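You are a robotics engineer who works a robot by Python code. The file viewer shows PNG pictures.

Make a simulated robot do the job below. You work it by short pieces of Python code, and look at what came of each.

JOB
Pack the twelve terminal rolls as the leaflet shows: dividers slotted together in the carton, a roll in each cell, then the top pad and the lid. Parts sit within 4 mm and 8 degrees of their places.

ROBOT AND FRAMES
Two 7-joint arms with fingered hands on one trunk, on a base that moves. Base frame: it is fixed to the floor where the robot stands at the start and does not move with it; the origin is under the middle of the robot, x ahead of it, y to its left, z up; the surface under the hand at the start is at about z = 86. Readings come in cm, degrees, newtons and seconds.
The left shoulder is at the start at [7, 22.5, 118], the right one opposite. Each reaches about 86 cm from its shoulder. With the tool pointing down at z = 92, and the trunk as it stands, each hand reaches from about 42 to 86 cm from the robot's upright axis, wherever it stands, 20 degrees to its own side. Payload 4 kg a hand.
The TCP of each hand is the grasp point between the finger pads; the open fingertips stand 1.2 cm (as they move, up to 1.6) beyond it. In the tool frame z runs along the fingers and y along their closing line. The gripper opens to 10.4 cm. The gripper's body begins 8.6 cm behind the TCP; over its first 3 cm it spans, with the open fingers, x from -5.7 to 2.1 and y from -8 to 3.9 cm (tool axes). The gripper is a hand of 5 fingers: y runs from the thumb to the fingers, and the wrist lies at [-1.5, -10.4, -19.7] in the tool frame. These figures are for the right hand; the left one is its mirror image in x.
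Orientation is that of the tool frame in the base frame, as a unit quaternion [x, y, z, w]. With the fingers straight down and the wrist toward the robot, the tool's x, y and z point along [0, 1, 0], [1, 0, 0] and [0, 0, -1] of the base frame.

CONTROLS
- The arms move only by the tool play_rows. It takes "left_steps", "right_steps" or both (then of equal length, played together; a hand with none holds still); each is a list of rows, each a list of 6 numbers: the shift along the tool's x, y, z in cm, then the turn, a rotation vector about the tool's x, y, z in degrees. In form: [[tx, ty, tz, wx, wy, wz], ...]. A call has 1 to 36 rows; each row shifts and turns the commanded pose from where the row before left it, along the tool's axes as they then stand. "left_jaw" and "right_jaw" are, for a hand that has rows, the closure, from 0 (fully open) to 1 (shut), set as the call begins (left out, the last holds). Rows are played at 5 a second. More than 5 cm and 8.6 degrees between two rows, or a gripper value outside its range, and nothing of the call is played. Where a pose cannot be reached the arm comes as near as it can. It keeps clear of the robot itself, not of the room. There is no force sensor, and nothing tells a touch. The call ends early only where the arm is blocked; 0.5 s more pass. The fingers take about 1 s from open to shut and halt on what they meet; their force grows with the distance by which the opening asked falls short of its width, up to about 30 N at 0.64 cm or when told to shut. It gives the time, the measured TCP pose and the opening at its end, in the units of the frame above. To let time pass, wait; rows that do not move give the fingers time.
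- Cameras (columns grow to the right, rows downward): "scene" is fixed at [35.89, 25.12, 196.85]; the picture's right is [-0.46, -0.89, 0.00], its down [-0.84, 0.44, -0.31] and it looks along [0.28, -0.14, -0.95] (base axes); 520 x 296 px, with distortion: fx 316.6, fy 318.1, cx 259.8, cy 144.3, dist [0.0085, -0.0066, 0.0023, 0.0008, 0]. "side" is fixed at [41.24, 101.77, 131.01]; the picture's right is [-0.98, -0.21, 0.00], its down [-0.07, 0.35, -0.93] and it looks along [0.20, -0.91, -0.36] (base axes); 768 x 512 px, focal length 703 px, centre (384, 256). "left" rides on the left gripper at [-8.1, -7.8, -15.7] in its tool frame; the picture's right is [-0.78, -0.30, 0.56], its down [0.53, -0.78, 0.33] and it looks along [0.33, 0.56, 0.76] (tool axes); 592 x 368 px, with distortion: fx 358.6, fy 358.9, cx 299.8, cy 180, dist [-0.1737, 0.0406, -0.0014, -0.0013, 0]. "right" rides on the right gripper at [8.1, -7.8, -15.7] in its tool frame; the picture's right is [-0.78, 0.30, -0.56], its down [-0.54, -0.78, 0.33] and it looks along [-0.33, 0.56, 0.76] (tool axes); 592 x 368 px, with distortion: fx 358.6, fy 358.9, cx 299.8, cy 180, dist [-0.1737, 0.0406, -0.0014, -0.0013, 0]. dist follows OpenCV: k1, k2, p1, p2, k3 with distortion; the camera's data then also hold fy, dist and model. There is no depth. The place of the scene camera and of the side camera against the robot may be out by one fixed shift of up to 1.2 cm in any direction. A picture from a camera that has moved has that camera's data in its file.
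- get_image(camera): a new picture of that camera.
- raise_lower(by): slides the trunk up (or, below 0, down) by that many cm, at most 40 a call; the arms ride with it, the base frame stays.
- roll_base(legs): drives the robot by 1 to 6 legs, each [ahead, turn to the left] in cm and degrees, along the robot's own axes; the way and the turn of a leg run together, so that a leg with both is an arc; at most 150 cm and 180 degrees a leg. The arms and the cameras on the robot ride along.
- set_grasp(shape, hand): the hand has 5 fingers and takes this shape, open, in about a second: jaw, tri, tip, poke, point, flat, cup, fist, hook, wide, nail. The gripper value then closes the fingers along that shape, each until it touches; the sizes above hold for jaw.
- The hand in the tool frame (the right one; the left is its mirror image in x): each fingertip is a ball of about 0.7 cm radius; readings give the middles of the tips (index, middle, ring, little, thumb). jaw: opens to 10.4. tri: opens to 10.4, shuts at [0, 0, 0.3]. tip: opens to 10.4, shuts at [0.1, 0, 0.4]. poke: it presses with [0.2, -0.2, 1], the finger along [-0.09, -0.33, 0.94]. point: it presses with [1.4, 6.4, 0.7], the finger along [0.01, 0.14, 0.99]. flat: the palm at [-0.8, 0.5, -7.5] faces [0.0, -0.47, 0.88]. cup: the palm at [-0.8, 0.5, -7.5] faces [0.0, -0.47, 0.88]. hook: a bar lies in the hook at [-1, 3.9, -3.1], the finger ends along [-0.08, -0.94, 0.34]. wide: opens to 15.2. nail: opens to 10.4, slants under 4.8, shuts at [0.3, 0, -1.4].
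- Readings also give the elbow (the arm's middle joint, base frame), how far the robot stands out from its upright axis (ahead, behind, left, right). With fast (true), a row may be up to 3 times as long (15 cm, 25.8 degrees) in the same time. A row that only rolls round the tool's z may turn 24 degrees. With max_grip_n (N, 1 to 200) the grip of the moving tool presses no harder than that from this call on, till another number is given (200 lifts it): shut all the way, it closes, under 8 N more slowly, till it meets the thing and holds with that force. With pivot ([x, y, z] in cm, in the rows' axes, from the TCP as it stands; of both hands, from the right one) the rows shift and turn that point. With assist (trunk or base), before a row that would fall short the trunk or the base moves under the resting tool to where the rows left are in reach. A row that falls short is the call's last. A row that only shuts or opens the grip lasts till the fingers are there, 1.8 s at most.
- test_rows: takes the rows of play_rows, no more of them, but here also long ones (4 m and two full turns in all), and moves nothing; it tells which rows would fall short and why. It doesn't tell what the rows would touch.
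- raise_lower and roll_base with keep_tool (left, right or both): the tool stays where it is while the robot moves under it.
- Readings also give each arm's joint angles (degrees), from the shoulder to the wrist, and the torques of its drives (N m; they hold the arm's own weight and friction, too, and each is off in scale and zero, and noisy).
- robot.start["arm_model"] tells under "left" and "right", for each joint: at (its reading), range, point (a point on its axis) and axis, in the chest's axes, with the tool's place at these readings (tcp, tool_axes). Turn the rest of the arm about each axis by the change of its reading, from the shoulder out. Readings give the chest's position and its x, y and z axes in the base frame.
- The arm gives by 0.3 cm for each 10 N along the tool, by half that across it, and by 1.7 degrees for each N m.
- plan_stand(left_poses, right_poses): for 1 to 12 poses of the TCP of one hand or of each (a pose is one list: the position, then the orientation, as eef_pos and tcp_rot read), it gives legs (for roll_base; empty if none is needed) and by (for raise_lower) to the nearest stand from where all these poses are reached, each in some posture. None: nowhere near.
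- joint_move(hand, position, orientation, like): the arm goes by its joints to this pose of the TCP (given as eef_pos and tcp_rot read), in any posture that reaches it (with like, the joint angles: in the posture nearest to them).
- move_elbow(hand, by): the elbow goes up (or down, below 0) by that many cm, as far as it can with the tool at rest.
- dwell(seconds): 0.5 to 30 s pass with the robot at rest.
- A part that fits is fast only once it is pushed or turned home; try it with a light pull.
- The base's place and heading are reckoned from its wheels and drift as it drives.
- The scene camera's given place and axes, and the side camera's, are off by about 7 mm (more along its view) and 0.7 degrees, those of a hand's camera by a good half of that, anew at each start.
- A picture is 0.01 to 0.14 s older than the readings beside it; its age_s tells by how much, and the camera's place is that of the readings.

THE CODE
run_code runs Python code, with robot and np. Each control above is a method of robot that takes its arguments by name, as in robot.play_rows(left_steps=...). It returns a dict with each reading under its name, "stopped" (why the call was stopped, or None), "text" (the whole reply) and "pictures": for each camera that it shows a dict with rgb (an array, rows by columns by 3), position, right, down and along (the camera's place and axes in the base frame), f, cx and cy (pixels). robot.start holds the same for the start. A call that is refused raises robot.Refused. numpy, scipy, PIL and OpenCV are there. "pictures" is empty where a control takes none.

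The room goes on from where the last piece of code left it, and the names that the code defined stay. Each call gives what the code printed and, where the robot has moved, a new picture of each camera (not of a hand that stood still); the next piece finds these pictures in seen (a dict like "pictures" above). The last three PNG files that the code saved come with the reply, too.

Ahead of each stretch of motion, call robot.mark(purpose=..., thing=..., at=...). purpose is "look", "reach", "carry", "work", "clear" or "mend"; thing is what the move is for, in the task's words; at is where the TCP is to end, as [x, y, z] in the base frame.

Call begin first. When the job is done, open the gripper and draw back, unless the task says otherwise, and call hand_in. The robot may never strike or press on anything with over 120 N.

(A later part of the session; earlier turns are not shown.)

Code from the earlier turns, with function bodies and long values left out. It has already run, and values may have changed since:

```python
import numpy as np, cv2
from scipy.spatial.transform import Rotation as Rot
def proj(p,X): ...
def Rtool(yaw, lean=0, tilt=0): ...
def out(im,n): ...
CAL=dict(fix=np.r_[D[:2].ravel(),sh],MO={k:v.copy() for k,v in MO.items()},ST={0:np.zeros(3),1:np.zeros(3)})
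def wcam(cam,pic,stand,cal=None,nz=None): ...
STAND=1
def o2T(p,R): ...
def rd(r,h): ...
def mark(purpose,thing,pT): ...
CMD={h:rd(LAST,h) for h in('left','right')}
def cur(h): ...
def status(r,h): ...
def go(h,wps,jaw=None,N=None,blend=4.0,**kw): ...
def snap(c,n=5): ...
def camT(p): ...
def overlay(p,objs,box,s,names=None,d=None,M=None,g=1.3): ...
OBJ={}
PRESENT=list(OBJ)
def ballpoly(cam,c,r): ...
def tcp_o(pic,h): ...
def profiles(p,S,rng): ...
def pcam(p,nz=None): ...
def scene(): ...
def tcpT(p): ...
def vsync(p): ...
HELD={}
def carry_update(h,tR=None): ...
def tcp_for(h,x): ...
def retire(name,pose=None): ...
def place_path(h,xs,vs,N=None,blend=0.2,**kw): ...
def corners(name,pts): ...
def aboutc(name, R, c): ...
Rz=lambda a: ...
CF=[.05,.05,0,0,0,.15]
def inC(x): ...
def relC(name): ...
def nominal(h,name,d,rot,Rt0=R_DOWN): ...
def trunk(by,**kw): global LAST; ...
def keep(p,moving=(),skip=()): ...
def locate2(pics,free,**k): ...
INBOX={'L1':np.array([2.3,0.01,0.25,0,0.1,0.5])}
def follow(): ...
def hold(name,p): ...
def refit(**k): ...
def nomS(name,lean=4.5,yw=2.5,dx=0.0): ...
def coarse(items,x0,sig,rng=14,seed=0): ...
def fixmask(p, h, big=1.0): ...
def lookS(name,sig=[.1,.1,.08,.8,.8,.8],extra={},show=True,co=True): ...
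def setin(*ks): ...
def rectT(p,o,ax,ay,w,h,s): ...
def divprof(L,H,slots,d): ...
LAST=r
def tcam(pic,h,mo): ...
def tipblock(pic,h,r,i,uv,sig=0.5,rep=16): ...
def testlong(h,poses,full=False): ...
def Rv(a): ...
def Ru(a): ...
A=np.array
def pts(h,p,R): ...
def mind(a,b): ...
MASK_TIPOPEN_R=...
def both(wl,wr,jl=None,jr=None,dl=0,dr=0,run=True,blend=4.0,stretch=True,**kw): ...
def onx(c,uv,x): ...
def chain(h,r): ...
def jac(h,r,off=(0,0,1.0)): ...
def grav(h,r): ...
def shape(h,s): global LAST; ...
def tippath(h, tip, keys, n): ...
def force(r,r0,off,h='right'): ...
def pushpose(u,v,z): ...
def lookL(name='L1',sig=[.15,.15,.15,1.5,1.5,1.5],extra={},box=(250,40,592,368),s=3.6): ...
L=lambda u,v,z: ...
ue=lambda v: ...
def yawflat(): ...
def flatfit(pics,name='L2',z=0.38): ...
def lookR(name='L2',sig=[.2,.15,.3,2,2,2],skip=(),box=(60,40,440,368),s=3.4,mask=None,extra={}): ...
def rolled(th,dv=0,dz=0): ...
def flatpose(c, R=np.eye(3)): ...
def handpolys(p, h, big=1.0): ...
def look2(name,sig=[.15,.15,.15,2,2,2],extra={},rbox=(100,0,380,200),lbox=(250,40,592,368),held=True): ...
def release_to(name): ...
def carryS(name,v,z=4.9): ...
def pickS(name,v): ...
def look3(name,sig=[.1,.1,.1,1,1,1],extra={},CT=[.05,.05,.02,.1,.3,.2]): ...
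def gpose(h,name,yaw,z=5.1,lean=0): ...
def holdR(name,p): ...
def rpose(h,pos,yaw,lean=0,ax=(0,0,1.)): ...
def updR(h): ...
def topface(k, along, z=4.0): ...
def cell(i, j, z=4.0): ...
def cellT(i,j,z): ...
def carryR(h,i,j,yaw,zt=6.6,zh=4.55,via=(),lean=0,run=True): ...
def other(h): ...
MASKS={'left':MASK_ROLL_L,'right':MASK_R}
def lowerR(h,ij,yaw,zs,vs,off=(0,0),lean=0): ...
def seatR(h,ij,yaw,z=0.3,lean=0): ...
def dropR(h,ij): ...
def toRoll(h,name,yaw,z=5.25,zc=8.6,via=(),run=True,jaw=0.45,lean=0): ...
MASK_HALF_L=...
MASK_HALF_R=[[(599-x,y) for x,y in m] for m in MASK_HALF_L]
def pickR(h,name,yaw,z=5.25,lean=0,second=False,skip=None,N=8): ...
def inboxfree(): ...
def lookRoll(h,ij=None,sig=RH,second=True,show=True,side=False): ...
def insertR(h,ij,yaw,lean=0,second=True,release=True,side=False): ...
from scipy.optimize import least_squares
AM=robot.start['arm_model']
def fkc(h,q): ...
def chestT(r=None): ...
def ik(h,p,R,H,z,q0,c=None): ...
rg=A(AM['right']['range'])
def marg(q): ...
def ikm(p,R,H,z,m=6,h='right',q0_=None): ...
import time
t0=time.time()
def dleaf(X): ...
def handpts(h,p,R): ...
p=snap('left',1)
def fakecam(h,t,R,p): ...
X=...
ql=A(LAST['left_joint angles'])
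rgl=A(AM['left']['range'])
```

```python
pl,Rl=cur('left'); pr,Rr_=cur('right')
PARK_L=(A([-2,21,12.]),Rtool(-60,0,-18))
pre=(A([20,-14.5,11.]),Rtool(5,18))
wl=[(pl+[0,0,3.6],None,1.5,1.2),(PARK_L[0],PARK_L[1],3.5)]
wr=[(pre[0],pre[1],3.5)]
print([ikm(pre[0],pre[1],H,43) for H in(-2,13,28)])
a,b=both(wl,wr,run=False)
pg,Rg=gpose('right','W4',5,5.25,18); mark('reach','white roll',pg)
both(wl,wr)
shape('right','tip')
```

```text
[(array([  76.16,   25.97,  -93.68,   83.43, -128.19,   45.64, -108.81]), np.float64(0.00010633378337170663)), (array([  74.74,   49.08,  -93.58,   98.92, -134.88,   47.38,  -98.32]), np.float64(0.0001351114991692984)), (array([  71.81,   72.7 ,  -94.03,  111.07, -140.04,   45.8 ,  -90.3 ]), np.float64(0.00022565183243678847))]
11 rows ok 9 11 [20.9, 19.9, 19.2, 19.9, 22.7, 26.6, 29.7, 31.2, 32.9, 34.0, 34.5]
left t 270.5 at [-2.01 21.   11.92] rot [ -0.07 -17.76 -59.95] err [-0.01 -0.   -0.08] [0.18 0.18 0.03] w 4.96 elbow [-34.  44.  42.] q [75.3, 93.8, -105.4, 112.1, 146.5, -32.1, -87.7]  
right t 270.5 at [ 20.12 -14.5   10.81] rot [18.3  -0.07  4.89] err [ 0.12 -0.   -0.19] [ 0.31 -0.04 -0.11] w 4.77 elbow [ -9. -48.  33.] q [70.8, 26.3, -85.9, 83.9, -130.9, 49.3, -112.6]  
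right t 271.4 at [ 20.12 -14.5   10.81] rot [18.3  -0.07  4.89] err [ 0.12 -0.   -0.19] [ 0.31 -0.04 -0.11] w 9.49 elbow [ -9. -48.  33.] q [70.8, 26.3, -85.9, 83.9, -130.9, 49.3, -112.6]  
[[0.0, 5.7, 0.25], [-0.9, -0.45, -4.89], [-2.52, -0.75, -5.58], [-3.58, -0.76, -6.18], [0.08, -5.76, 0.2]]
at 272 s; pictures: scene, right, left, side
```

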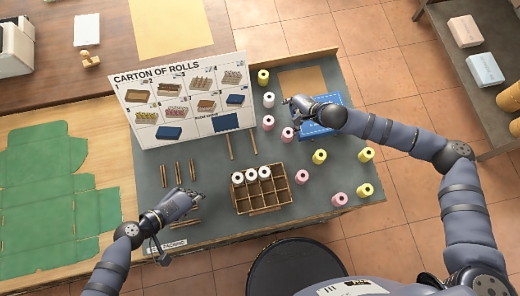

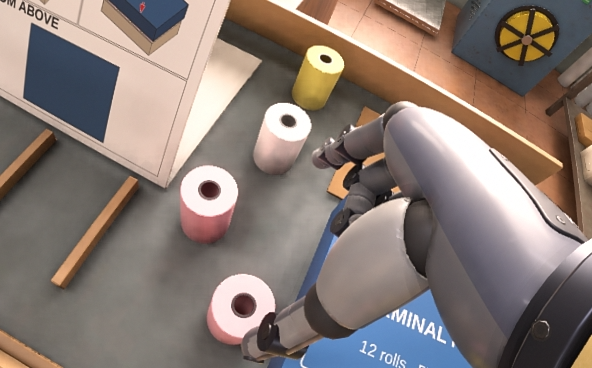

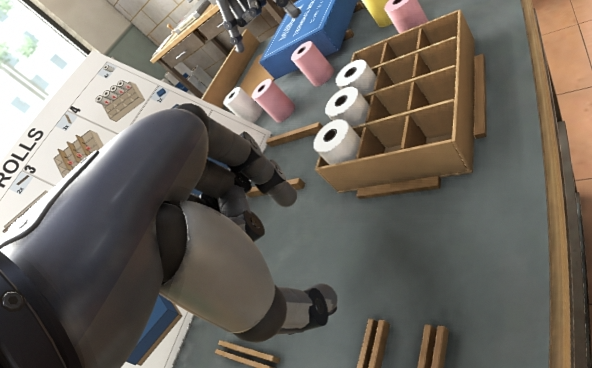

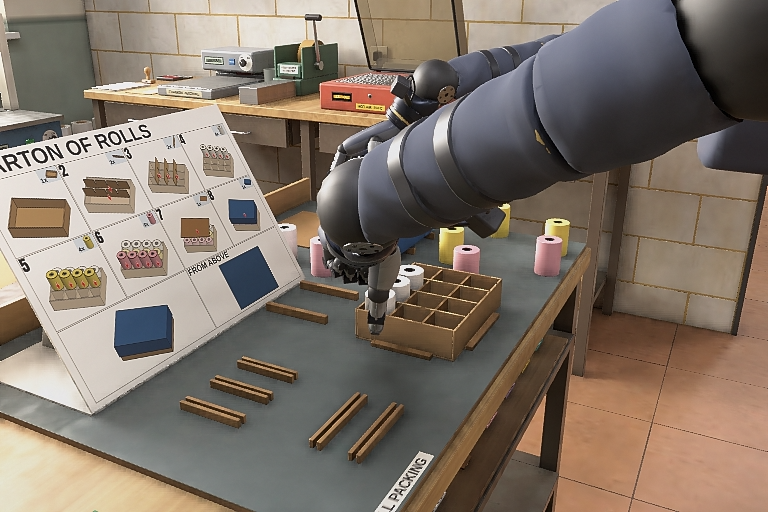

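```python
MASKS['left']=MASK_HALF_L; MASKS['right']=MASK_TIPOPEN_R
r=snap('right',6); r['mask']=MASK_TIPOPEN_R; p=snap('left',6); p['mask']=MASK_HALF_L+handpolys(p,'right',1.15)
locate2([r,p],free={'W4':[.15,.15,0,0,0,0],'Y1':[.15,.15,0,0,0,0],'C':CF,**inboxfree()},skip=('pad',)); setin(*list(INBOX)); vsync(r); vsync(p)
im=overlay(pcam(r),scene(),(0,0,592,368),2.2)
for X in [[23.3+14.9*f,-3.8,26.5*f] for f in np.linspace(0,1,14)]:
    uv=proj(pcam(r),A([X]))[0]; cv2.circle(im,tuple(((uv+0.5)*2.2).round().astype(int).tolist()),3,(0,255,0),-1)
out(im,'a.png')
```

```text
right nz [-0.05  0.05 -0.01 -0.05  0.1   0.06] {'W4': (122, 0.21), 'Y1': (144, 0.2), 'P1': (138, 0.32), 'P2': (87, 0.32), 'lid': (44, 0.18)}
left nz [ 0.07  0.   -0.1   0.   -0.07  0.01] {'C': (241, 0.12), 'L1': (52, 0.07), 'L2': (104, 0.06), 'S1': (37, 0.06), 'S2': (5, 0.12), 'S3': (9, 0.07), 'W1': (107, 0.17), 'W2': (103, 0.16), 'W3': (104, 0.16), 'W4': (95, 0.22), 'Y1': (16, 0.52), 'P1': (134, 0.17), 'P2': (143, 0.15), 'P3': (37, 0.14), 'Y2': (22, 0.16), 'lid': (109, 0.26)}
  W4 [ 31.63 -10.43   0.     0.     0.     0.09] +- [0.02 0.01 0.   0.   0.   0.  ]
  Y1 [ 41.22 -10.46   0.     0.     0.     0.09] +- [0.04 0.02 0.   0.   0.   0.  ]
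  C [0.07 0.04 0.   0.   0.   0.06] +- [0.02 0.02 0.   0.   0.   0.07]
  L1 [ 2.32 -0.03  0.26  0.02  0.09  0.17] +- [0.03 0.04 0.01 0.05 0.53 0.13]
  L2 [-2.21 -0.06  0.26 -0.    0.19  0.5 ] +- [0.03 0.04 0.01 0.05 0.46 0.09]
  S3 [ 0.06 -0.02  0.25  0.11  0.04  0.4 ] +- [0.03 0.05 0.01 0.79 0.1  0.29]
  S2 [ 0.1  -4.6   0.26  0.2   0.04  0.36] +- [0.04 0.05 0.01 0.79 0.1  0.3 ]
  S1 [ 0.01  4.5   0.23  0.59 -0.11  0.29] +- [0.03 0.03 0.01 0.54 0.1  0.26]
  W3 [ 4.68 -2.37  0.25  0.    0.   -0.18] +- [0.02 0.03 0.   0.   0.   0.  ]
  W2 [ 4.72  2.11  0.25  0.    0.   -0.09] +- [0.02 0.03 0.   0.   0.   0.  ]
  W1 [4.66 6.82 0.25 0.   0.   0.  ] +- [0.02 0.02 0.   0.   0.   0.  ]
seen TCP [ 20.06 -14.47  10.94] [18.24  0.03  4.85] minus cmd [ 0.06  0.03 -0.06] [ 0.24  0.05 -0.15]
seen TCP [-2.15 21.17 12.  ] [ -0.03 -17.81 -59.94] minus cmd [-0.15  0.17 -0.  ] [0.15 0.12 0.05]
at 272 s; pictures: a.png
```

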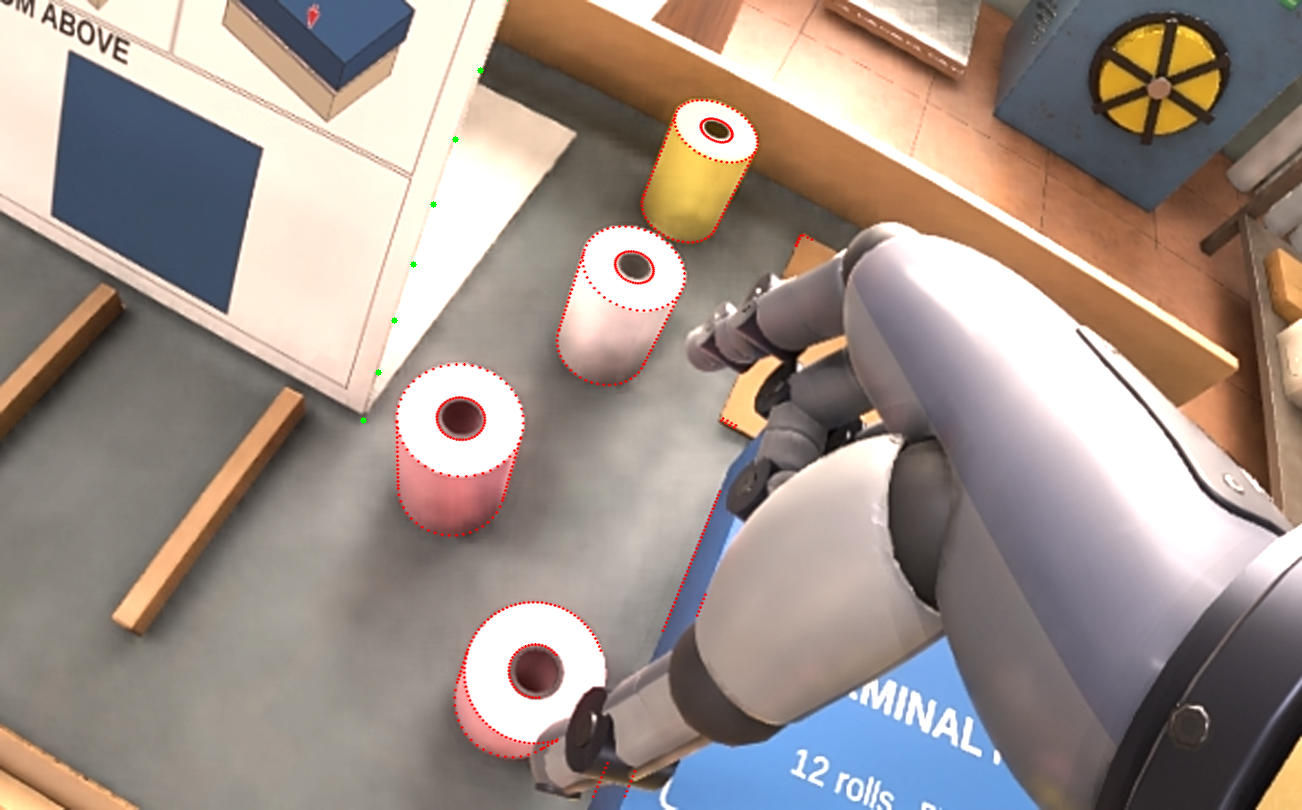

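```python
def restand():
    # new stand: register the wheels' reckoning against both hand cameras
    global STAND
    n=max(CAL['ST'])+1; CAL['ST'][n]=CAL['ST'][STAND].copy(); STAND=n
    for h in('left','right'): CMD[h]=rd(LAST,h)
    pics=[]
    for h in('left','right'):
        p=snap(h,4); p['mask']=MASKS[h]+handpolys(p,other(h),1.15); pics.append(p)
    names=[k for k in PRESENT if k not in('pad',) and k not in[v[0] for v in HELD.values()]]
    def camfor(x,p):
        cal={**CAL,'ST':{**CAL['ST'],n:x}}; return camT(wcam(p['cam'],p,n,cal,np.zeros(6)))
    x=coarse([(lambda x,p=p:camfor(x,p),lambda x:scene(),names) for p in pics],CAL['ST'][n],[.6,.6,.8],rng=30); print('coarse',x); CAL['ST'][n]=x
    for it in range(2):
        for p in pics: p.pop('nz',None)
        locate2(pics,free={},skip=('pad',))
        seenT=[tcpT(p) for p in pics]
        def f(x):
            CAL['ST'][n]=x; o=[]
            for p,(t,R) in zip(pics,seenT):
                t2,R2=o2T(*rd(LAST,p['cam'])); o+=[(t2-t)[:2]+[-0.1,0.03],0.2*np.degrees(Rot.from_matrix(R2@R.T).as_rotvec())[2:]]
            return np.concatenate(o)
        s=least_squares(f,x); x=s.x; CAL['ST'][n]=x; print('stand',n,x,f(x).round(2))
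    for p in pics: p.pop('nz',None)
    locate2(pics,free={},skip=('pad',))
    for p in pics: vsync(p)
    cp,cR=chestT(); print('chest',cp,np.degrees(np.arctan2(cR[1,0],cR[0,0])))
    return pics
r=robot.roll_base(legs=[[0,30]],keep_tool='both'); LAST=r; print(r['text'][:400]); status(r,'left'); status(r,'right')
```

```text
t: 276.6
left_eef_pos: [57.18, 35.0, 98.98]
left_tcp_rot: [0.979, 0.134, 0.021, 0.154]
left_gripper_width: 4.96
left_shape: tip
left_fingertips: [[0.01, 3.29, 0.34], [0.89, -0.42, -4.73], [2.49, -0.69, -5.49], [3.59, -0.85, -6.13], [0.05, -3.3, 0.36]]
left_joint angles: [81.1, 45.7, -104.5, 90.7, 142.2, -38.8, -79.2]
left_joint torques: [12.65, 1.35, 5.19, -0.46, 0.47, -0.03, 0.07]
left_elbow: [29
left t 276.6 at [-2.2  21.54 12.03] rot [ -0.01 -17.88 -59.73] err [-0.05  0.37  0.03] [-0.05 -0.05  0.22] w 4.96 elbow [-37.  43.  39.] q [81.1, 45.7, -104.5, 90.7, 142.2, -38.8, -79.2]  
right t 276.6 at [ 20.07 -14.08  10.87] rot [18.19  0.1   5.33] err [ 0.01  0.39 -0.07] [-0.05  0.07  0.48] w 10.12 elbow [ -3. -50.  38.] q [61.3, 72.9, -82.0, 111.4, -140.3, 47.6, -93.1]
at 277 s; pictures: scene, right, left, side
```

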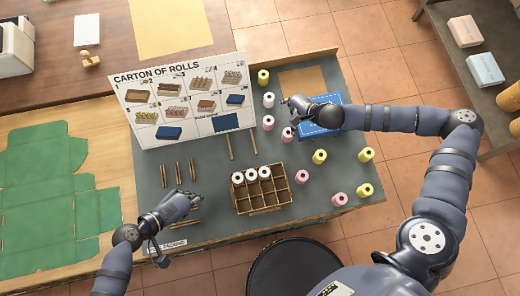

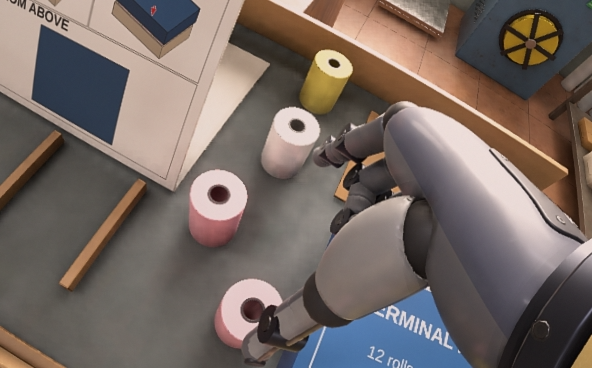

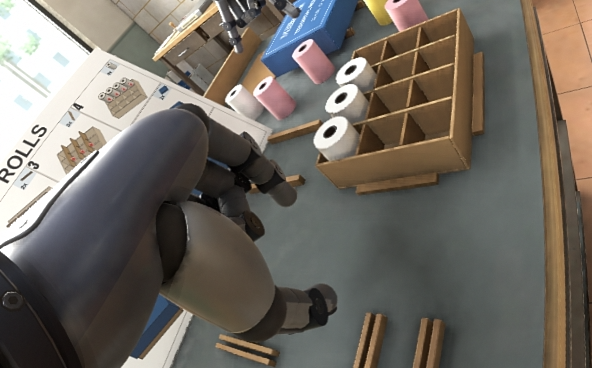

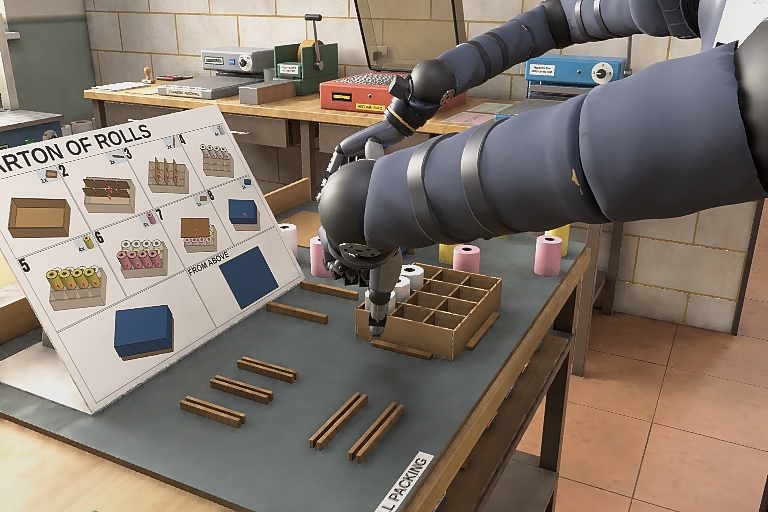

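```python
pics=restand()
out(overlay(pcam(pics[1]),scene(),(0,0,592,368),2.0),'a.png')
for k in('W4','Y1'):
    pg,Rg=gpose('right',k,5,5.25,18); c=cellT(0,3,0.25)+[0,0,5.25]
    testlong('right',[(pg+[0,0,3.5],Rg),(pg,Rg),(pg+[0,0,7],Rg),(c+[0,0,7],Rtool(45,18)),(c,Rtool(45,18))])
    print(dleaf(handpts('right',pg,Rg)).round(1),dleaf(handpts('right',pg+[0,0,7],Rg)).round(1))
```

```text
code49:28: RuntimeWarning: invalid value encountered in cast
  pts=np.concatenate([proj(q,ballpoly(q,t+R@np.array(c,float),r_*big)) for c,r_ in((a,ra),(b,rb))]); polys.append(cv2.convexHull(pts.round().astype(np.int32))[:,0].tolist())
coarse [-0.16  0.46  0.58]
left nz [-0.06  0.02 -0.12  0.01  0.03  0.05] {'C': (230, 0.14), 'L1': (47, 0.09), 'L2': (99, 0.08), 'S1': (25, 0.07), 'S2': (5, 0.17), 'S3': (8, 0.17), 'W1': (105, 0.17), 'W2': (105, 0.11), 'W3': (104, 0.14), 'W4': (96, 0.25), 'Y1': (14, 0.62), 'P1': (135, 0.16), 'P2': (143, 0.12), 'P3': (32, 0.17), 'Y2': (20, 0.16), 'lid': (107, 0.26)}
right nz [0. 0. 0. 0. 0. 0.] {}
stand 2 [-0.12  0.48  0.52] [ 0.   -0.02 -0.01 -0.    0.02 -0.01]
left nz [-0.01 -0.02 -0.13 -0.02  0.01  0.02] {'C': (229, 0.14), 'L1': (47, 0.09), 'L2': (99, 0.08), 'S1': (25, 0.08), 'S2': (5, 0.17), 'S3': (8, 0.17), 'W1': (105, 0.16), 'W2': (105, 0.1), 'W3': (104, 0.14), 'W4': (96, 0.24), 'Y1': (14, 0.62), 'P1': (135, 0.16), 'P2': (143, 0.12), 'P3': (32, 0.16), 'Y2': (20, 0.16), 'lid': (108, 0.26)}
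right nz [0. 0. 0. 0. 0. 0.] {}
stand 2 [-0.11  0.48  0.54] [ 0.01 -0.01 -0.01 -0.01  0.01  0.  ]
Traceback (most recent call last):
  File "code39", line 5, in locate2
    locate(pics,free=free,verbose=False,**k); locate(pics,free=free,docoarse=False,**k)
    ~~~~~~^^^^^^^^^^^^^^^^^^^^^^^^^^^^^^^^^^
  File "code19", line 49, in locate
    q=pcam(p,par['n%d'%i]); p['M']=measure(q,samples(q,ob_(par),names,DIM,2.5),rng=2.0 if rd_==0 else 1.5)
                                             ~~~~~~~^^^^^^^^^^^^^^^^^^^^^^^^^^
  File "code15", line 42, in samples
    F=facesW(objs,d); outl=[]; Hh,Ww=p['rgb'].shape[:2]; hm=handmask(p)
                                                            ~~~~~~~~^^^
  File "code15", line 39, in handmask
    for poly in p.get('mask',[]): cv2.fillPoly(m,[np.array(poly,np.int32)],1)
                                  ~~~~~~~~~~~~^^^^^^^^^^^^^^^^^^^^^^^^^^^^^^^
<run_path>.BrokenOff: this piece has run for an hour
at 277 s; pictures: none, as the robot has not moved
```

```python
def fixmask(p,h,big=1.0):
    t,R=cur(h); tips=np.array(LAST[h+'_fingertips']); q=pcam(p); sx=1 if h=='left' else -1; polys=[]
    chains=[[(tips[4],0.85),(tips[4]+[0,-1.1,-2.2],1.05),([0,min(tips[4][1]-2.5,-3.6),-5.5],1.5),([0.5*sx,-5,-11],2.2)]]
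    for i in(0,1): chains.append([(tips[i],0.8),(tips[i]+[0,1.0,-1.8],1.0),([tips[i][0],max(tips[i][1]*0.6+2.2,2.6),-4.5],1.1),([tips[i][0],2.6,-9],1.3)])
    chains.append([([3.3*sx,1,-5],2.4),([2*sx,0,-10],4),([1.5*sx,-10.4,-19.7],5)])
    for ch in chains:
        for (a,ra),(b,rb) in zip(ch[:-1],ch[1:]):
            X=np.concatenate([ballpoly(q,t+R@np.array(c,float),r_*big) for c,r_ in((a,ra),(b,rb))]); D=X-q['position']; X=X[(D@q['along'])>0.5*np.linalg.norm(D,axis=1)]
            if len(X)<3: continue
            uv=proj(q,X); uv=uv[np.isfinite(uv).all(1)&(abs(uv).max(1)<3000)]
            if len(uv)>=3: polys.append(cv2.convexHull(uv.round().astype(np.int32))[:,0].tolist())
    p['mask']=polys
STAND=1; del CAL['ST'][2]
t0=time.time(); pics=restand(); print(time.time()-t0)
out(overlay(pcam(pics[1]),scene(),(0,0,592,368),2.0),'a.png')
for k in('W4','Y1'):
    pg,Rg=gpose('right',k,5,5.25,18); c=cellT(0,3,0.25)+[0,0,5.25]
    testlong('right',[(pg+[0,0,3.5],Rg),(pg,Rg),(pg+[0,0,7],Rg),(c+[0,0,7],Rtool(45,18)),(c,Rtool(45,18))])
    print(dleaf(handpts('right',pg,Rg)).round(1),dleaf(handpts('right',pg+[0,0,7],Rg)).round(1))
```

```text
coarse [-0.1   0.47  0.99]
left nz [-0.16  0.09 -0.07  0.24  0.23  0.28] {'C': (230, 0.13), 'L1': (47, 0.09), 'L2': (99, 0.09), 'S1': (23, 0.08), 'S2': (5, 0.14), 'S3': (8, 0.16), 'W1': (105, 0.18), 'W2': (105, 0.11), 'W3': (104, 0.14), 'W4': (95, 0.26), 'Y1': (14, 0.6), 'P1': (135, 0.16), 'P2': (143, 0.14), 'P3': (31, 0.21), 'Y2': (20, 0.19), 'lid': (107, 0.24)}
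right nz [-0.03 -0.08 -0.05 -0.07  0.15  0.37] {'W4': (120, 0.19), 'Y1': (144, 0.24), 'P1': (132, 0.26), 'P2': (67, 0.28), 'lid': (24, 0.39)}
stand 2 [-0.01  0.51  0.81] [ 0.01  0.03  0.04 -0.01 -0.03  0.04]
left nz [-0.03 -0.   -0.12  0.15  0.16  0.18] {'C': (230, 0.14), 'L1': (47, 0.09), 'L2': (99, 0.08), 'S1': (23, 0.07), 'S2': (5, 0.16), 'S3': (8, 0.16), 'W1': (105, 0.17), 'W2': (105, 0.11), 'W3': (104, 0.14), 'W4': (95, 0.25), 'Y1': (13, 0.53), 'P1': (135, 0.16), 'P2': (143, 0.13), 'P3': (32, 0.19), 'Y2': (20, 0.17), 'lid': (107, 0.25)}
right nz [-0.03 -0.05 -0.07 -0.03  0.07  0.24] {'W4': (121, 0.18), 'Y1': (144, 0.23), 'P1': (132, 0.25), 'P2': (67, 0.3), 'lid': (24, 0.38)}
stand 2 [-0.01  0.52  0.8 ] [ 0.01  0.03  0.04 -0.01 -0.03  0.05]
left nz [-0.03 -0.01 -0.13  0.14  0.15  0.17] {'C': (230, 0.13), 'L1': (47, 0.09), 'L2': (99, 0.08), 'S1': (23, 0.07), 'S2': (5, 0.16), 'S3': (8, 0.16), 'W1': (105, 0.17), 'W2': (105, 0.11), 'W3': (104, 0.14), 'W4': (95, 0.25), 'Y1': (13, 0.53), 'P1': (135, 0.16), 'P2': (143, 0.13), 'P3': (32, 0.18), 'Y2': (20, 0.16), 'lid': (107, 0.25)}
right nz [-0.03 -0.05 -0.07 -0.03  0.07  0.23] {'W4': (122, 0.18), 'Y1': (144, 0.22), 'P1': (132, 0.25), 'P2': (67, 0.3), 'lid': (24, 0.38)}
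seen TCP [-2.47 21.61 12.02] [  0.03 -17.86 -59.52] minus cmd [-0.11 -0.   -0.01] [ 0.03 -0.02 -0.21]
seen TCP [ 20.07 -13.77  10.93] [18.18 -0.03  5.54] minus cmd [-0.09  0.06  0.06] [ 0.   -0.13 -0.23]
chest [-42.95 -11.15  42.94] 28.85185646625177
34.71861457824707
every row is in reach
[11.8  7.8  8.1  9.9 15.2 18. ] [15.   6.2  7.6 12.2 18.  20.7]
every row is in reach
[ 5.3 14.7 13.5  8.3 10.  13. ] [ 7.5 11.6 10.9  8.  11.7 14.7]
at 277 s; pictures: scene, side, a.png
```

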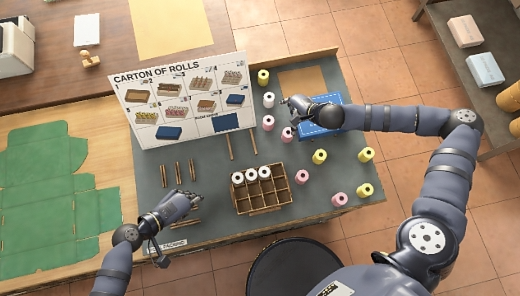

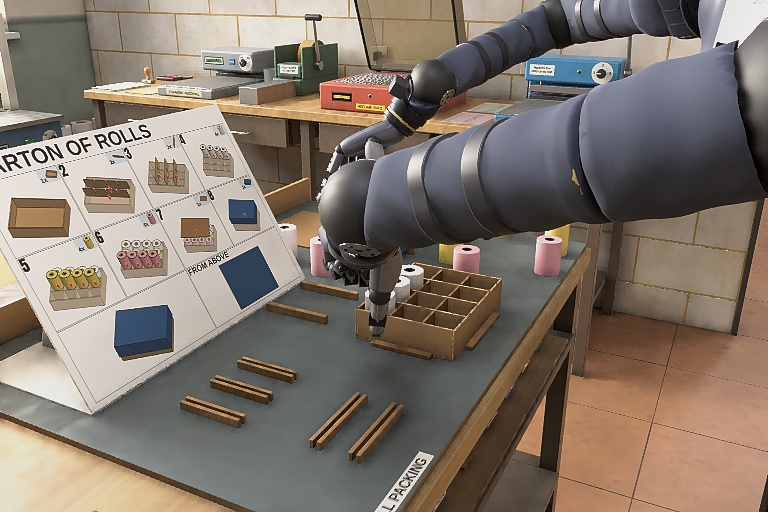

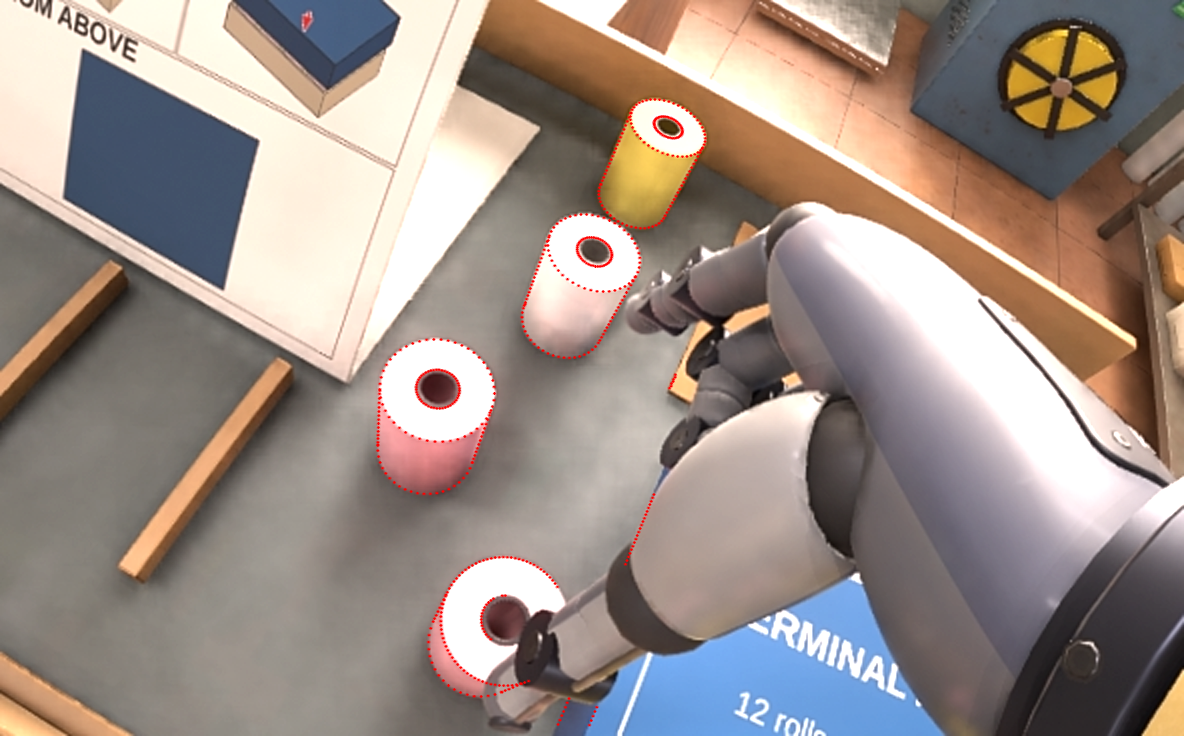

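```python
SK=('pad',)
pg,Rg=gpose('right','W4',5,5.25,18); mark('reach','white roll',pg)
go('right',[(pg+[0,0,3.8],Rg,3,1.5),(pg+[0,0,2.1],None,1.2)],jaw=0.52,max_grip_n=8)
print(LAST['right_fingertips'])
MASKS['right']=MASK_HALF_R
p=pickR('right','W4',5,lean=18)
out(overlay(pcam(p),scene(),(150,100,450,368),4.0),'a.png')
```

```text
right t 279.2 at [ 31.57 -10.55   7.16] rot [18.36  0.03  5.26] err [-0.07  0.05 -0.16] [0.36 0.06 0.26] w 4.98 elbow [  2. -42.  34.] q [63.9, 56.0, -81.7, 79.6, -127.8, 39.3, -111.3]  
[[0.0, 3.18, 0.38], [-0.91, -0.4, -4.67], [-2.51, -0.65, -5.52], [-3.58, -0.76, -6.18], [0.0, -3.25, 0.33]]
right nz [ 0.01 -0.1  -0.03  0.04  0.15  0.23] {'W4': (118, 0.37), 'Y1': (71, 0.23), 'P1': (42, 0.14), 'lid': (34, 0.43)}
  W4 [ 31.65 -10.42   0.     0.     0.     0.09] +- [0.01 0.01 0.   0.   0.   0.  ]
seen TCP [ 31.66 -10.58   7.33] [18.18  0.09  5.12] minus cmd [0.02 0.02 0.02] [0.18 0.11 0.12]
right t 280.4 at [ 31.69 -10.51   5.05] rot [17.48 -0.16  5.49] err [ 0.03  0.08 -0.17] [-0.5  -0.21  0.49] w 4.98 elbow [  2. -42.  34.] q [62.1, 54.5, -82.1, 77.3, -129.9, 37.5, -110.3]  
right t 281.9 at [ 31.7  -10.52   5.04] rot [17.57 -0.21  5.32] err [ 0.03  0.07 -0.18] [-0.41 -0.25  0.31] w 3.57 elbow [  2. -42.  34.] q [62.0, 54.5, -82.1, 77.3, -130.0, 37.5, -110.3]  
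right nz [-0.02 -0.05  0.1  -0.08  0.16  0.3 ] {'W4': (121, 0.49), 'Y1': (85, 0.25), 'P1': (40, 0.12), 'lid': (39, 0.55)}
  W4 [ 31.63 -10.48   0.01  -0.31   0.21   0.09] +- [0.03 0.02 0.03 0.23 0.25 0.  ]
in hand [-1.43 -0.09  4.95] axis tilt deg (x,y) [17.5  0.4]
seen TCP [ 31.72 -10.6    5.17] [17.53 -0.14  5.13] minus cmd [ 0.06 -0.01 -0.05] [-0.46 -0.19  0.12]
[-0.02, 2.25, 0.34] [0.05, -2.62, 0.27]
at 282 s; pictures: scene, right, side, a.png
```

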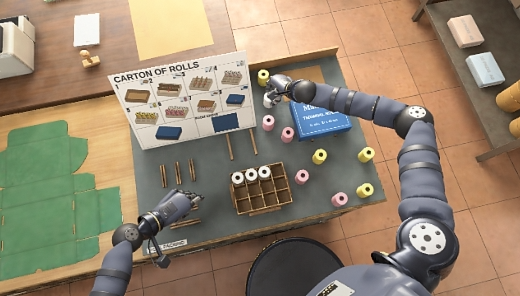

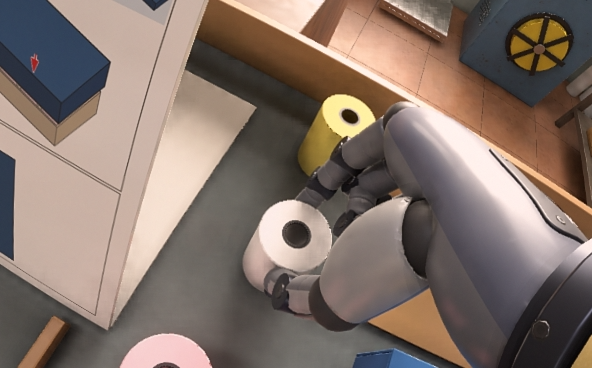

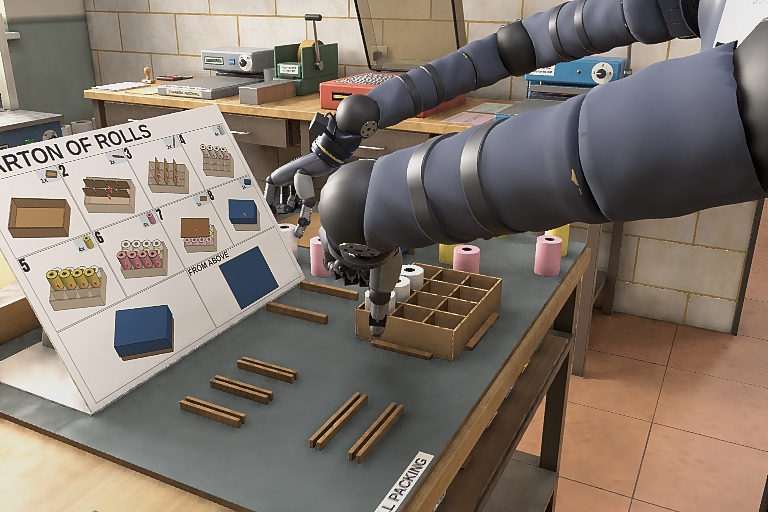

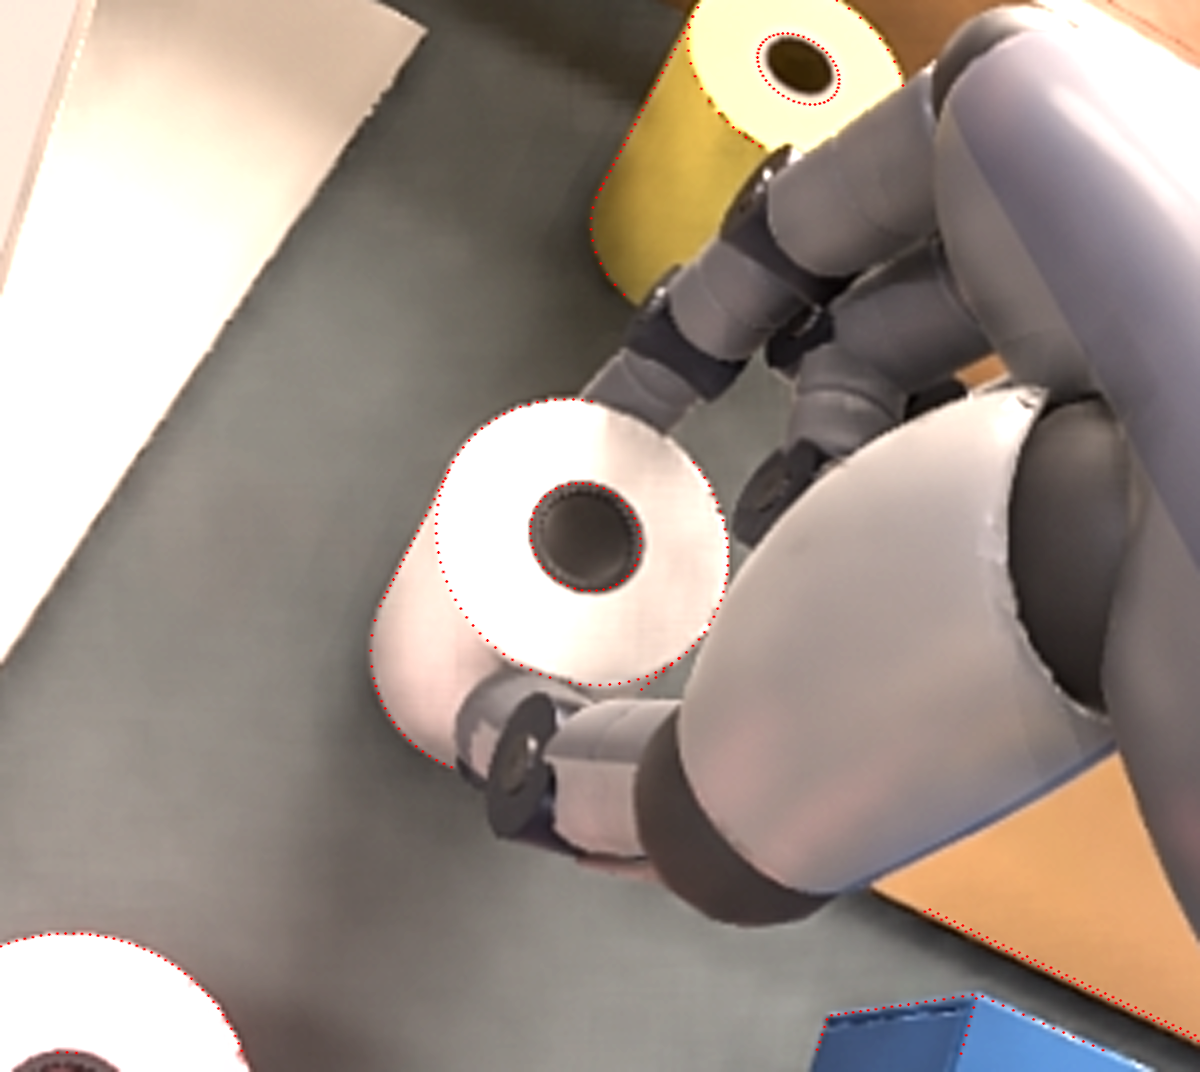

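```python
carryR('right',0,3,45,zt=7.0,lean=18)
x=lookRoll('right',(0,3))
```

```text
right t 285.4 at [ 4.7  -6.94  9.72] rot [18.07 -0.41 44.75] err [-0.09 -0.04  0.01] [ 0.2   0.16 -0.25] w 3.42 elbow [ -3. -50.  37.] q [58.5, 71.6, -85.9, 124.8, -132.9, 36.7, -122.3]  
in hand [-1.43 -0.09  4.96] axis tilt deg (x,y) [17.5  0.2]
seen TCP [ 4.67 -6.9   9.67] [18.18 -0.47 44.66] minus cmd [-0.13  0.   -0.03] [ 0.32  0.19 -0.34]
seen TCP [-2.46 21.47 11.98] [ -0.02 -17.84 -59.48] minus cmd [ 0.01 -0.14 -0.04] [-0.01  0.04  0.03]
right [-0.07  0.15 -0.   -0.06  0.03  0.16] {'C': 0.13, 'L1': 0.07, 'L2': 0.09, 'S1': 0.05, 'S2': 0.07, 'S3': 0.06, 'W1': 0.18, 'W2': 0.15, 'W3': 0.28, 'W4': 0.29, 'Y1': 0.26, 'P2': 0.48, 'lid': 0.08}
left [ 0.01 -0.09 -0.04  0.08  0.13  0.12] {'C': 0.23, 'L1': 0.11, 'L2': 0.08, 'S1': 0.16, 'S2': 0.06, 'S3': 0.21, 'W1': 0.15, 'W2': 0.16, 'W3': 0.16, 'W4': 0.12, 'Y1': 0.56, 'P1': 0.18, 'P2': 0.15, 'P3': 0.31, 'Y2': 0.33, 'lid': 0.35}
C [ 0.1  -0.07  0.15]
W4 from cell middle [-0.18  0.13] z 4.52 tilt [0.5 0.1] cell [4.31 4.25]
at 285 s; pictures: scene, right, side, a.png, b.png
```

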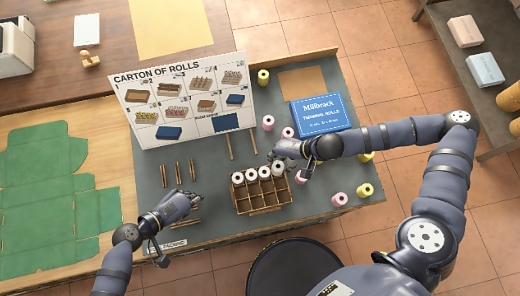

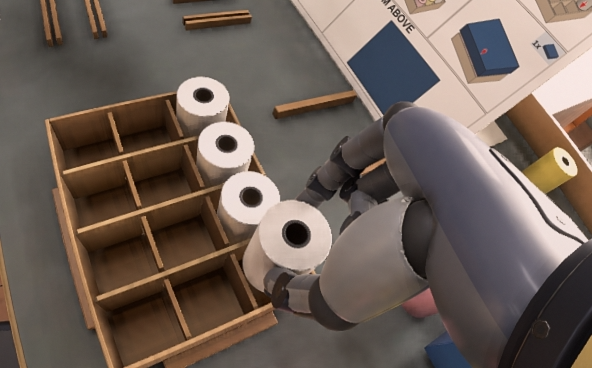

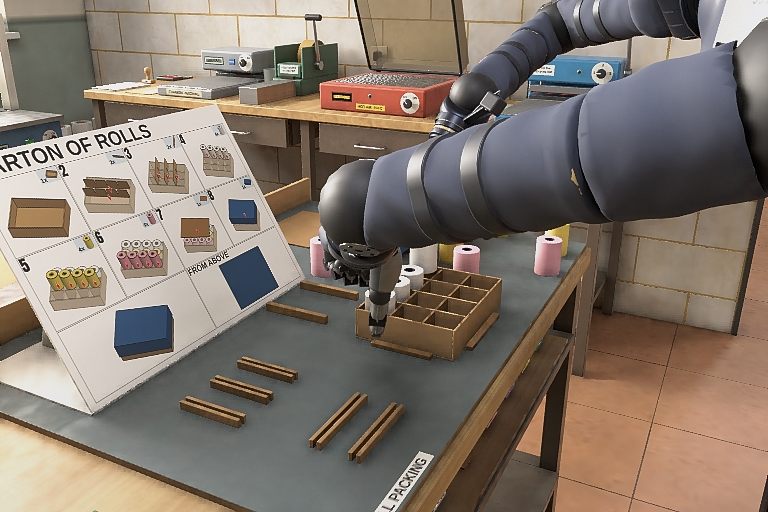

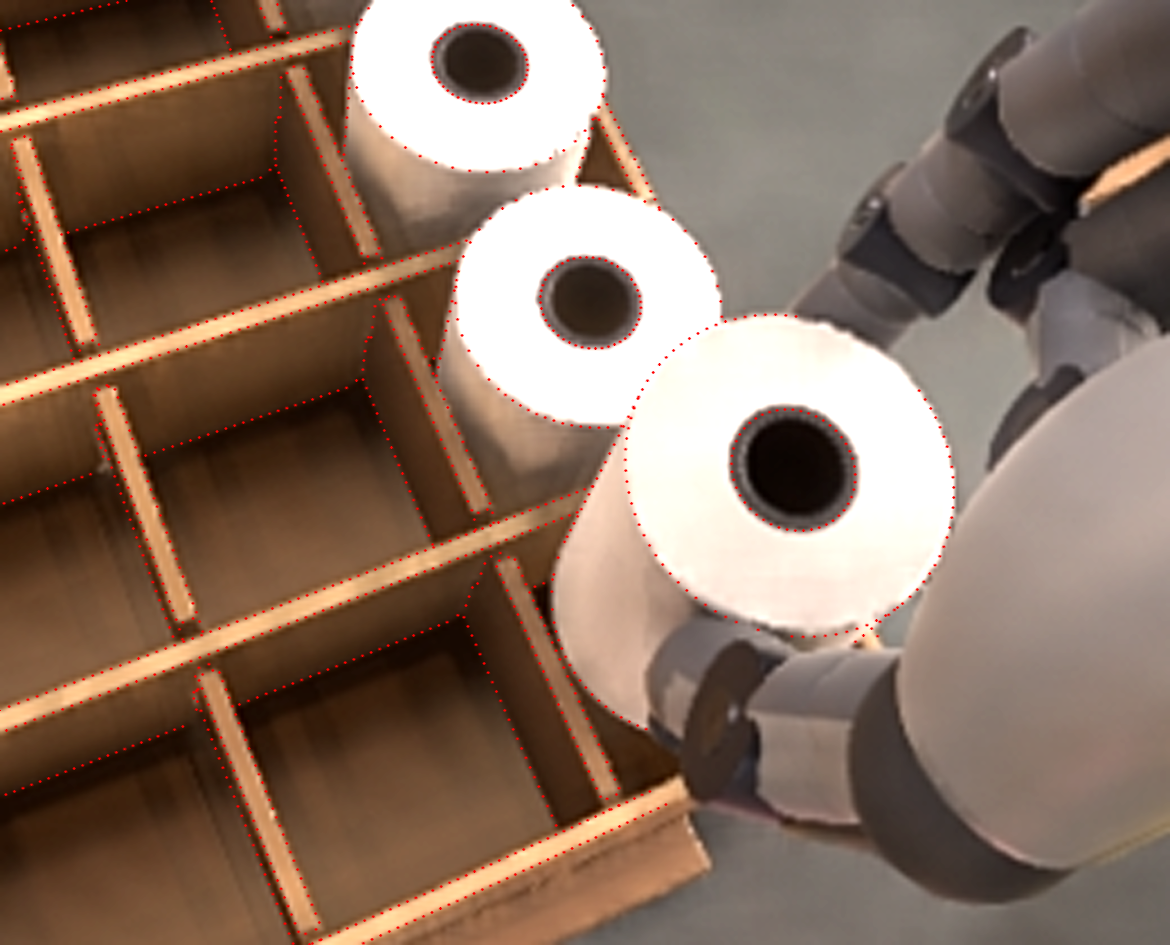

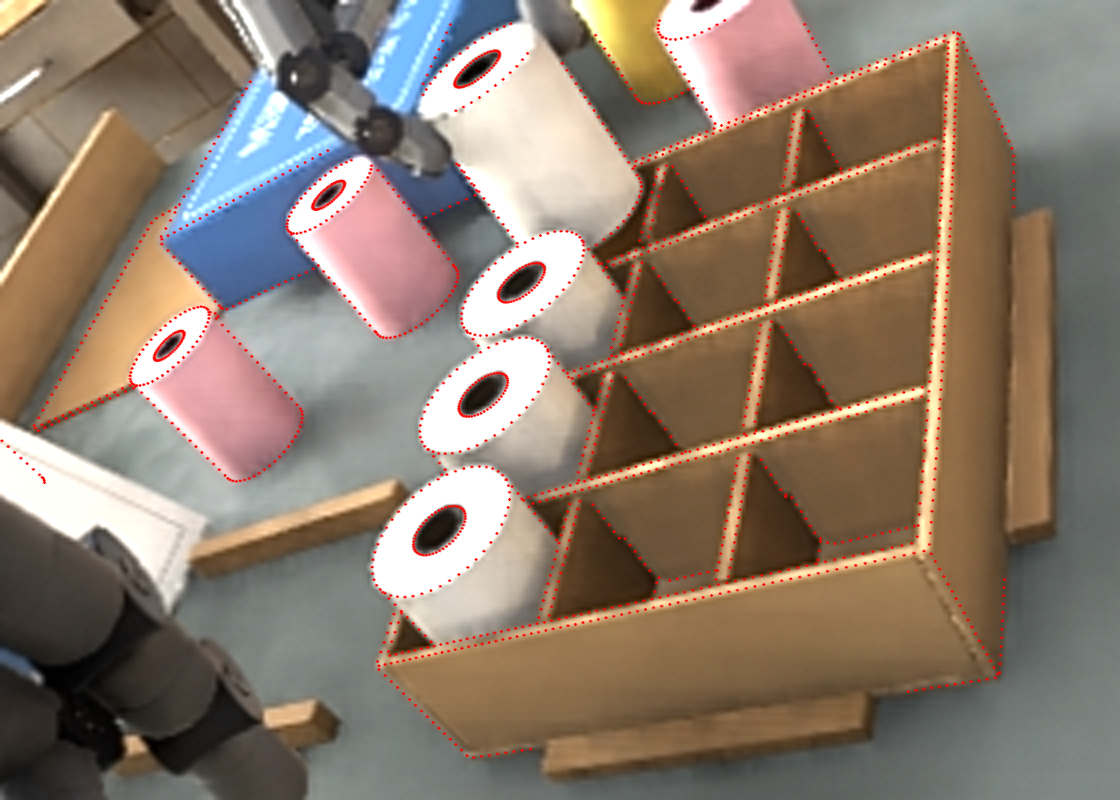

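```python
SK=('pad','Y1','lid')
x=lookRoll('right',(0,3),show=False)
ok=insertR('right',(0,3),45,lean=18)
```

```text
in hand [-1.42 -0.1   4.95] axis tilt deg (x,y) [17.5  0.2]
seen TCP [ 4.65 -6.87  9.66] [18.24 -0.44 44.72] minus cmd [-0.01  0.03 -0.01] [0.02 0.06 0.06]
seen TCP [-2.5  21.49 11.97] [ -0.02 -17.86 -59.45] minus cmd [-0.03  0.02 -0.01] [-0.01 -0.    0.02]
C [ 0.07 -0.04  0.2 ]
W4 from cell middle [-0.19  0.12] z 4.52 tilt [0.5 0.2] cell [4.31 4.25]
right t 285.9 at [ 4.96 -6.99  9.68] rot [17.38 -0.23 45.36] err [ 0.14 -0.05  0.13] [-0.24 -0.26  0.36] w 3.42 elbow [ -2. -50.  37.] q [58.9, 71.4, -86.0, 124.6, -132.4, 37.2, -123.3]  
in hand [-1.42 -0.1   4.94] axis tilt deg (x,y) [17.4  0.2]
seen TCP [ 4.76 -6.92  9.62] [17.61 -0.23 45.22] minus cmd [-0.06  0.02  0.07] [-0.08 -0.1   0.22]
seen TCP [-2.51 21.47 11.99] [ -0.01 -17.83 -59.44] minus cmd [-0.02 -0.02  0.02] [0.02 0.01 0.01]
C [ 0.07 -0.07  0.17]
W4 from cell middle [-0.05  0.04] z 4.47 tilt [-0.  -0.1] cell [4.3  4.25]
right t 287.2 at [ 5.04 -7.05  8.54] rot [17.38 -0.23 45.36] err [ 0.22 -0.08  0.1 ] [-0.2  -0.24  0.36] w 3.42 elbow [ -3. -49.  36.] q [57.4, 70.8, -86.3, 123.4, -134.2, 36.0, -122.7]  
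in hand [-1.42 -0.11  4.93] axis tilt deg (x,y) [17.6  0.4]
seen TCP [ 4.81 -6.95  8.42] [17.62 -0.28 45.25] minus cmd [-0.01  0.02 -0.02] [-0.   -0.1   0.25]
seen TCP [-2.51 21.48 11.96] [ -0.03 -17.87 -59.44] minus cmd [ 0.    0.01 -0.03] [-0.03 -0.01 -0.  ]
right [ 0.03 -0.02 -0.04 -0.05 -0.03  0.13] {'C': 0.13, 'L1': 0.07, 'L2': 0.09, 'S1': 0.07, 'S2': 0.08, 'S3': 0.06, 'W1': 0.15, 'W2': 0.17, 'W3': 0.3, 'W4': 0.37, 'P2': 0.21}
left [ 0.07 -0.08 -0.07  0.08  0.09  0.1 ] {'C': 0.23, 'L1': 0.1, 'L2': 0.08, 'S1': 0.1, 'S2': 0.11, 'S3': 0.15, 'W1': 0.16, 'W2': 0.18, 'W3': 0.18, 'W4': 0.11, 'P1': 0.19, 'P2': 0.19, 'P3': 0.2, 'Y2': 0.17}
C [ 0.06 -0.05  0.2 ]
W4 from cell middle [-0.01 -0.02] z 3.3 tilt [-0.2 -0.1] cell [4.3  4.25]
right t 288.5 at [ 5.01 -7.11  5.44] rot [17.9  -0.14 44.95] err [ 0.18 -0.15  0.04] [-0.12  0.2  -0.05] w 3.42 elbow [ -2. -49.  35.] q [56.6, 69.0, -89.9, 120.2, -138.9, 32.6, -119.4]  
in hand [-1.49 -0.07  4.93] axis tilt deg (x,y) [17.9  0. ]
seen TCP [ 4.87 -7.    5.44] [17.97 -0.02 44.79] minus cmd [ 0.05 -0.05  0.03] [-0.15  0.33 -0.21]
seen TCP [-2.5  21.48 11.97] [ -0.06 -17.86 -59.39] minus cmd [0.01 0.   0.02] [-0.01  0.03  0.04]
C [ 0.05 -0.08  0.21]
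W4 from cell middle [ 0.1  -0.05] z 0.29 tilt [-0.2 -0.2] cell [4.29 4.26]
right t 290.0 at [ 5.01 -7.14  5.42] rot [17.9  -0.14 44.95] err [ 0.14 -0.14 -0.02] [ 0.03 -0.14  0.16] w 5.0 elbow [ -2. -49.  35.] q [56.6, 69.0, -89.9, 120.2, -138.9, 32.6, -119.4]
at 290 s; pictures: scene, right, side, a.png, b.png
```

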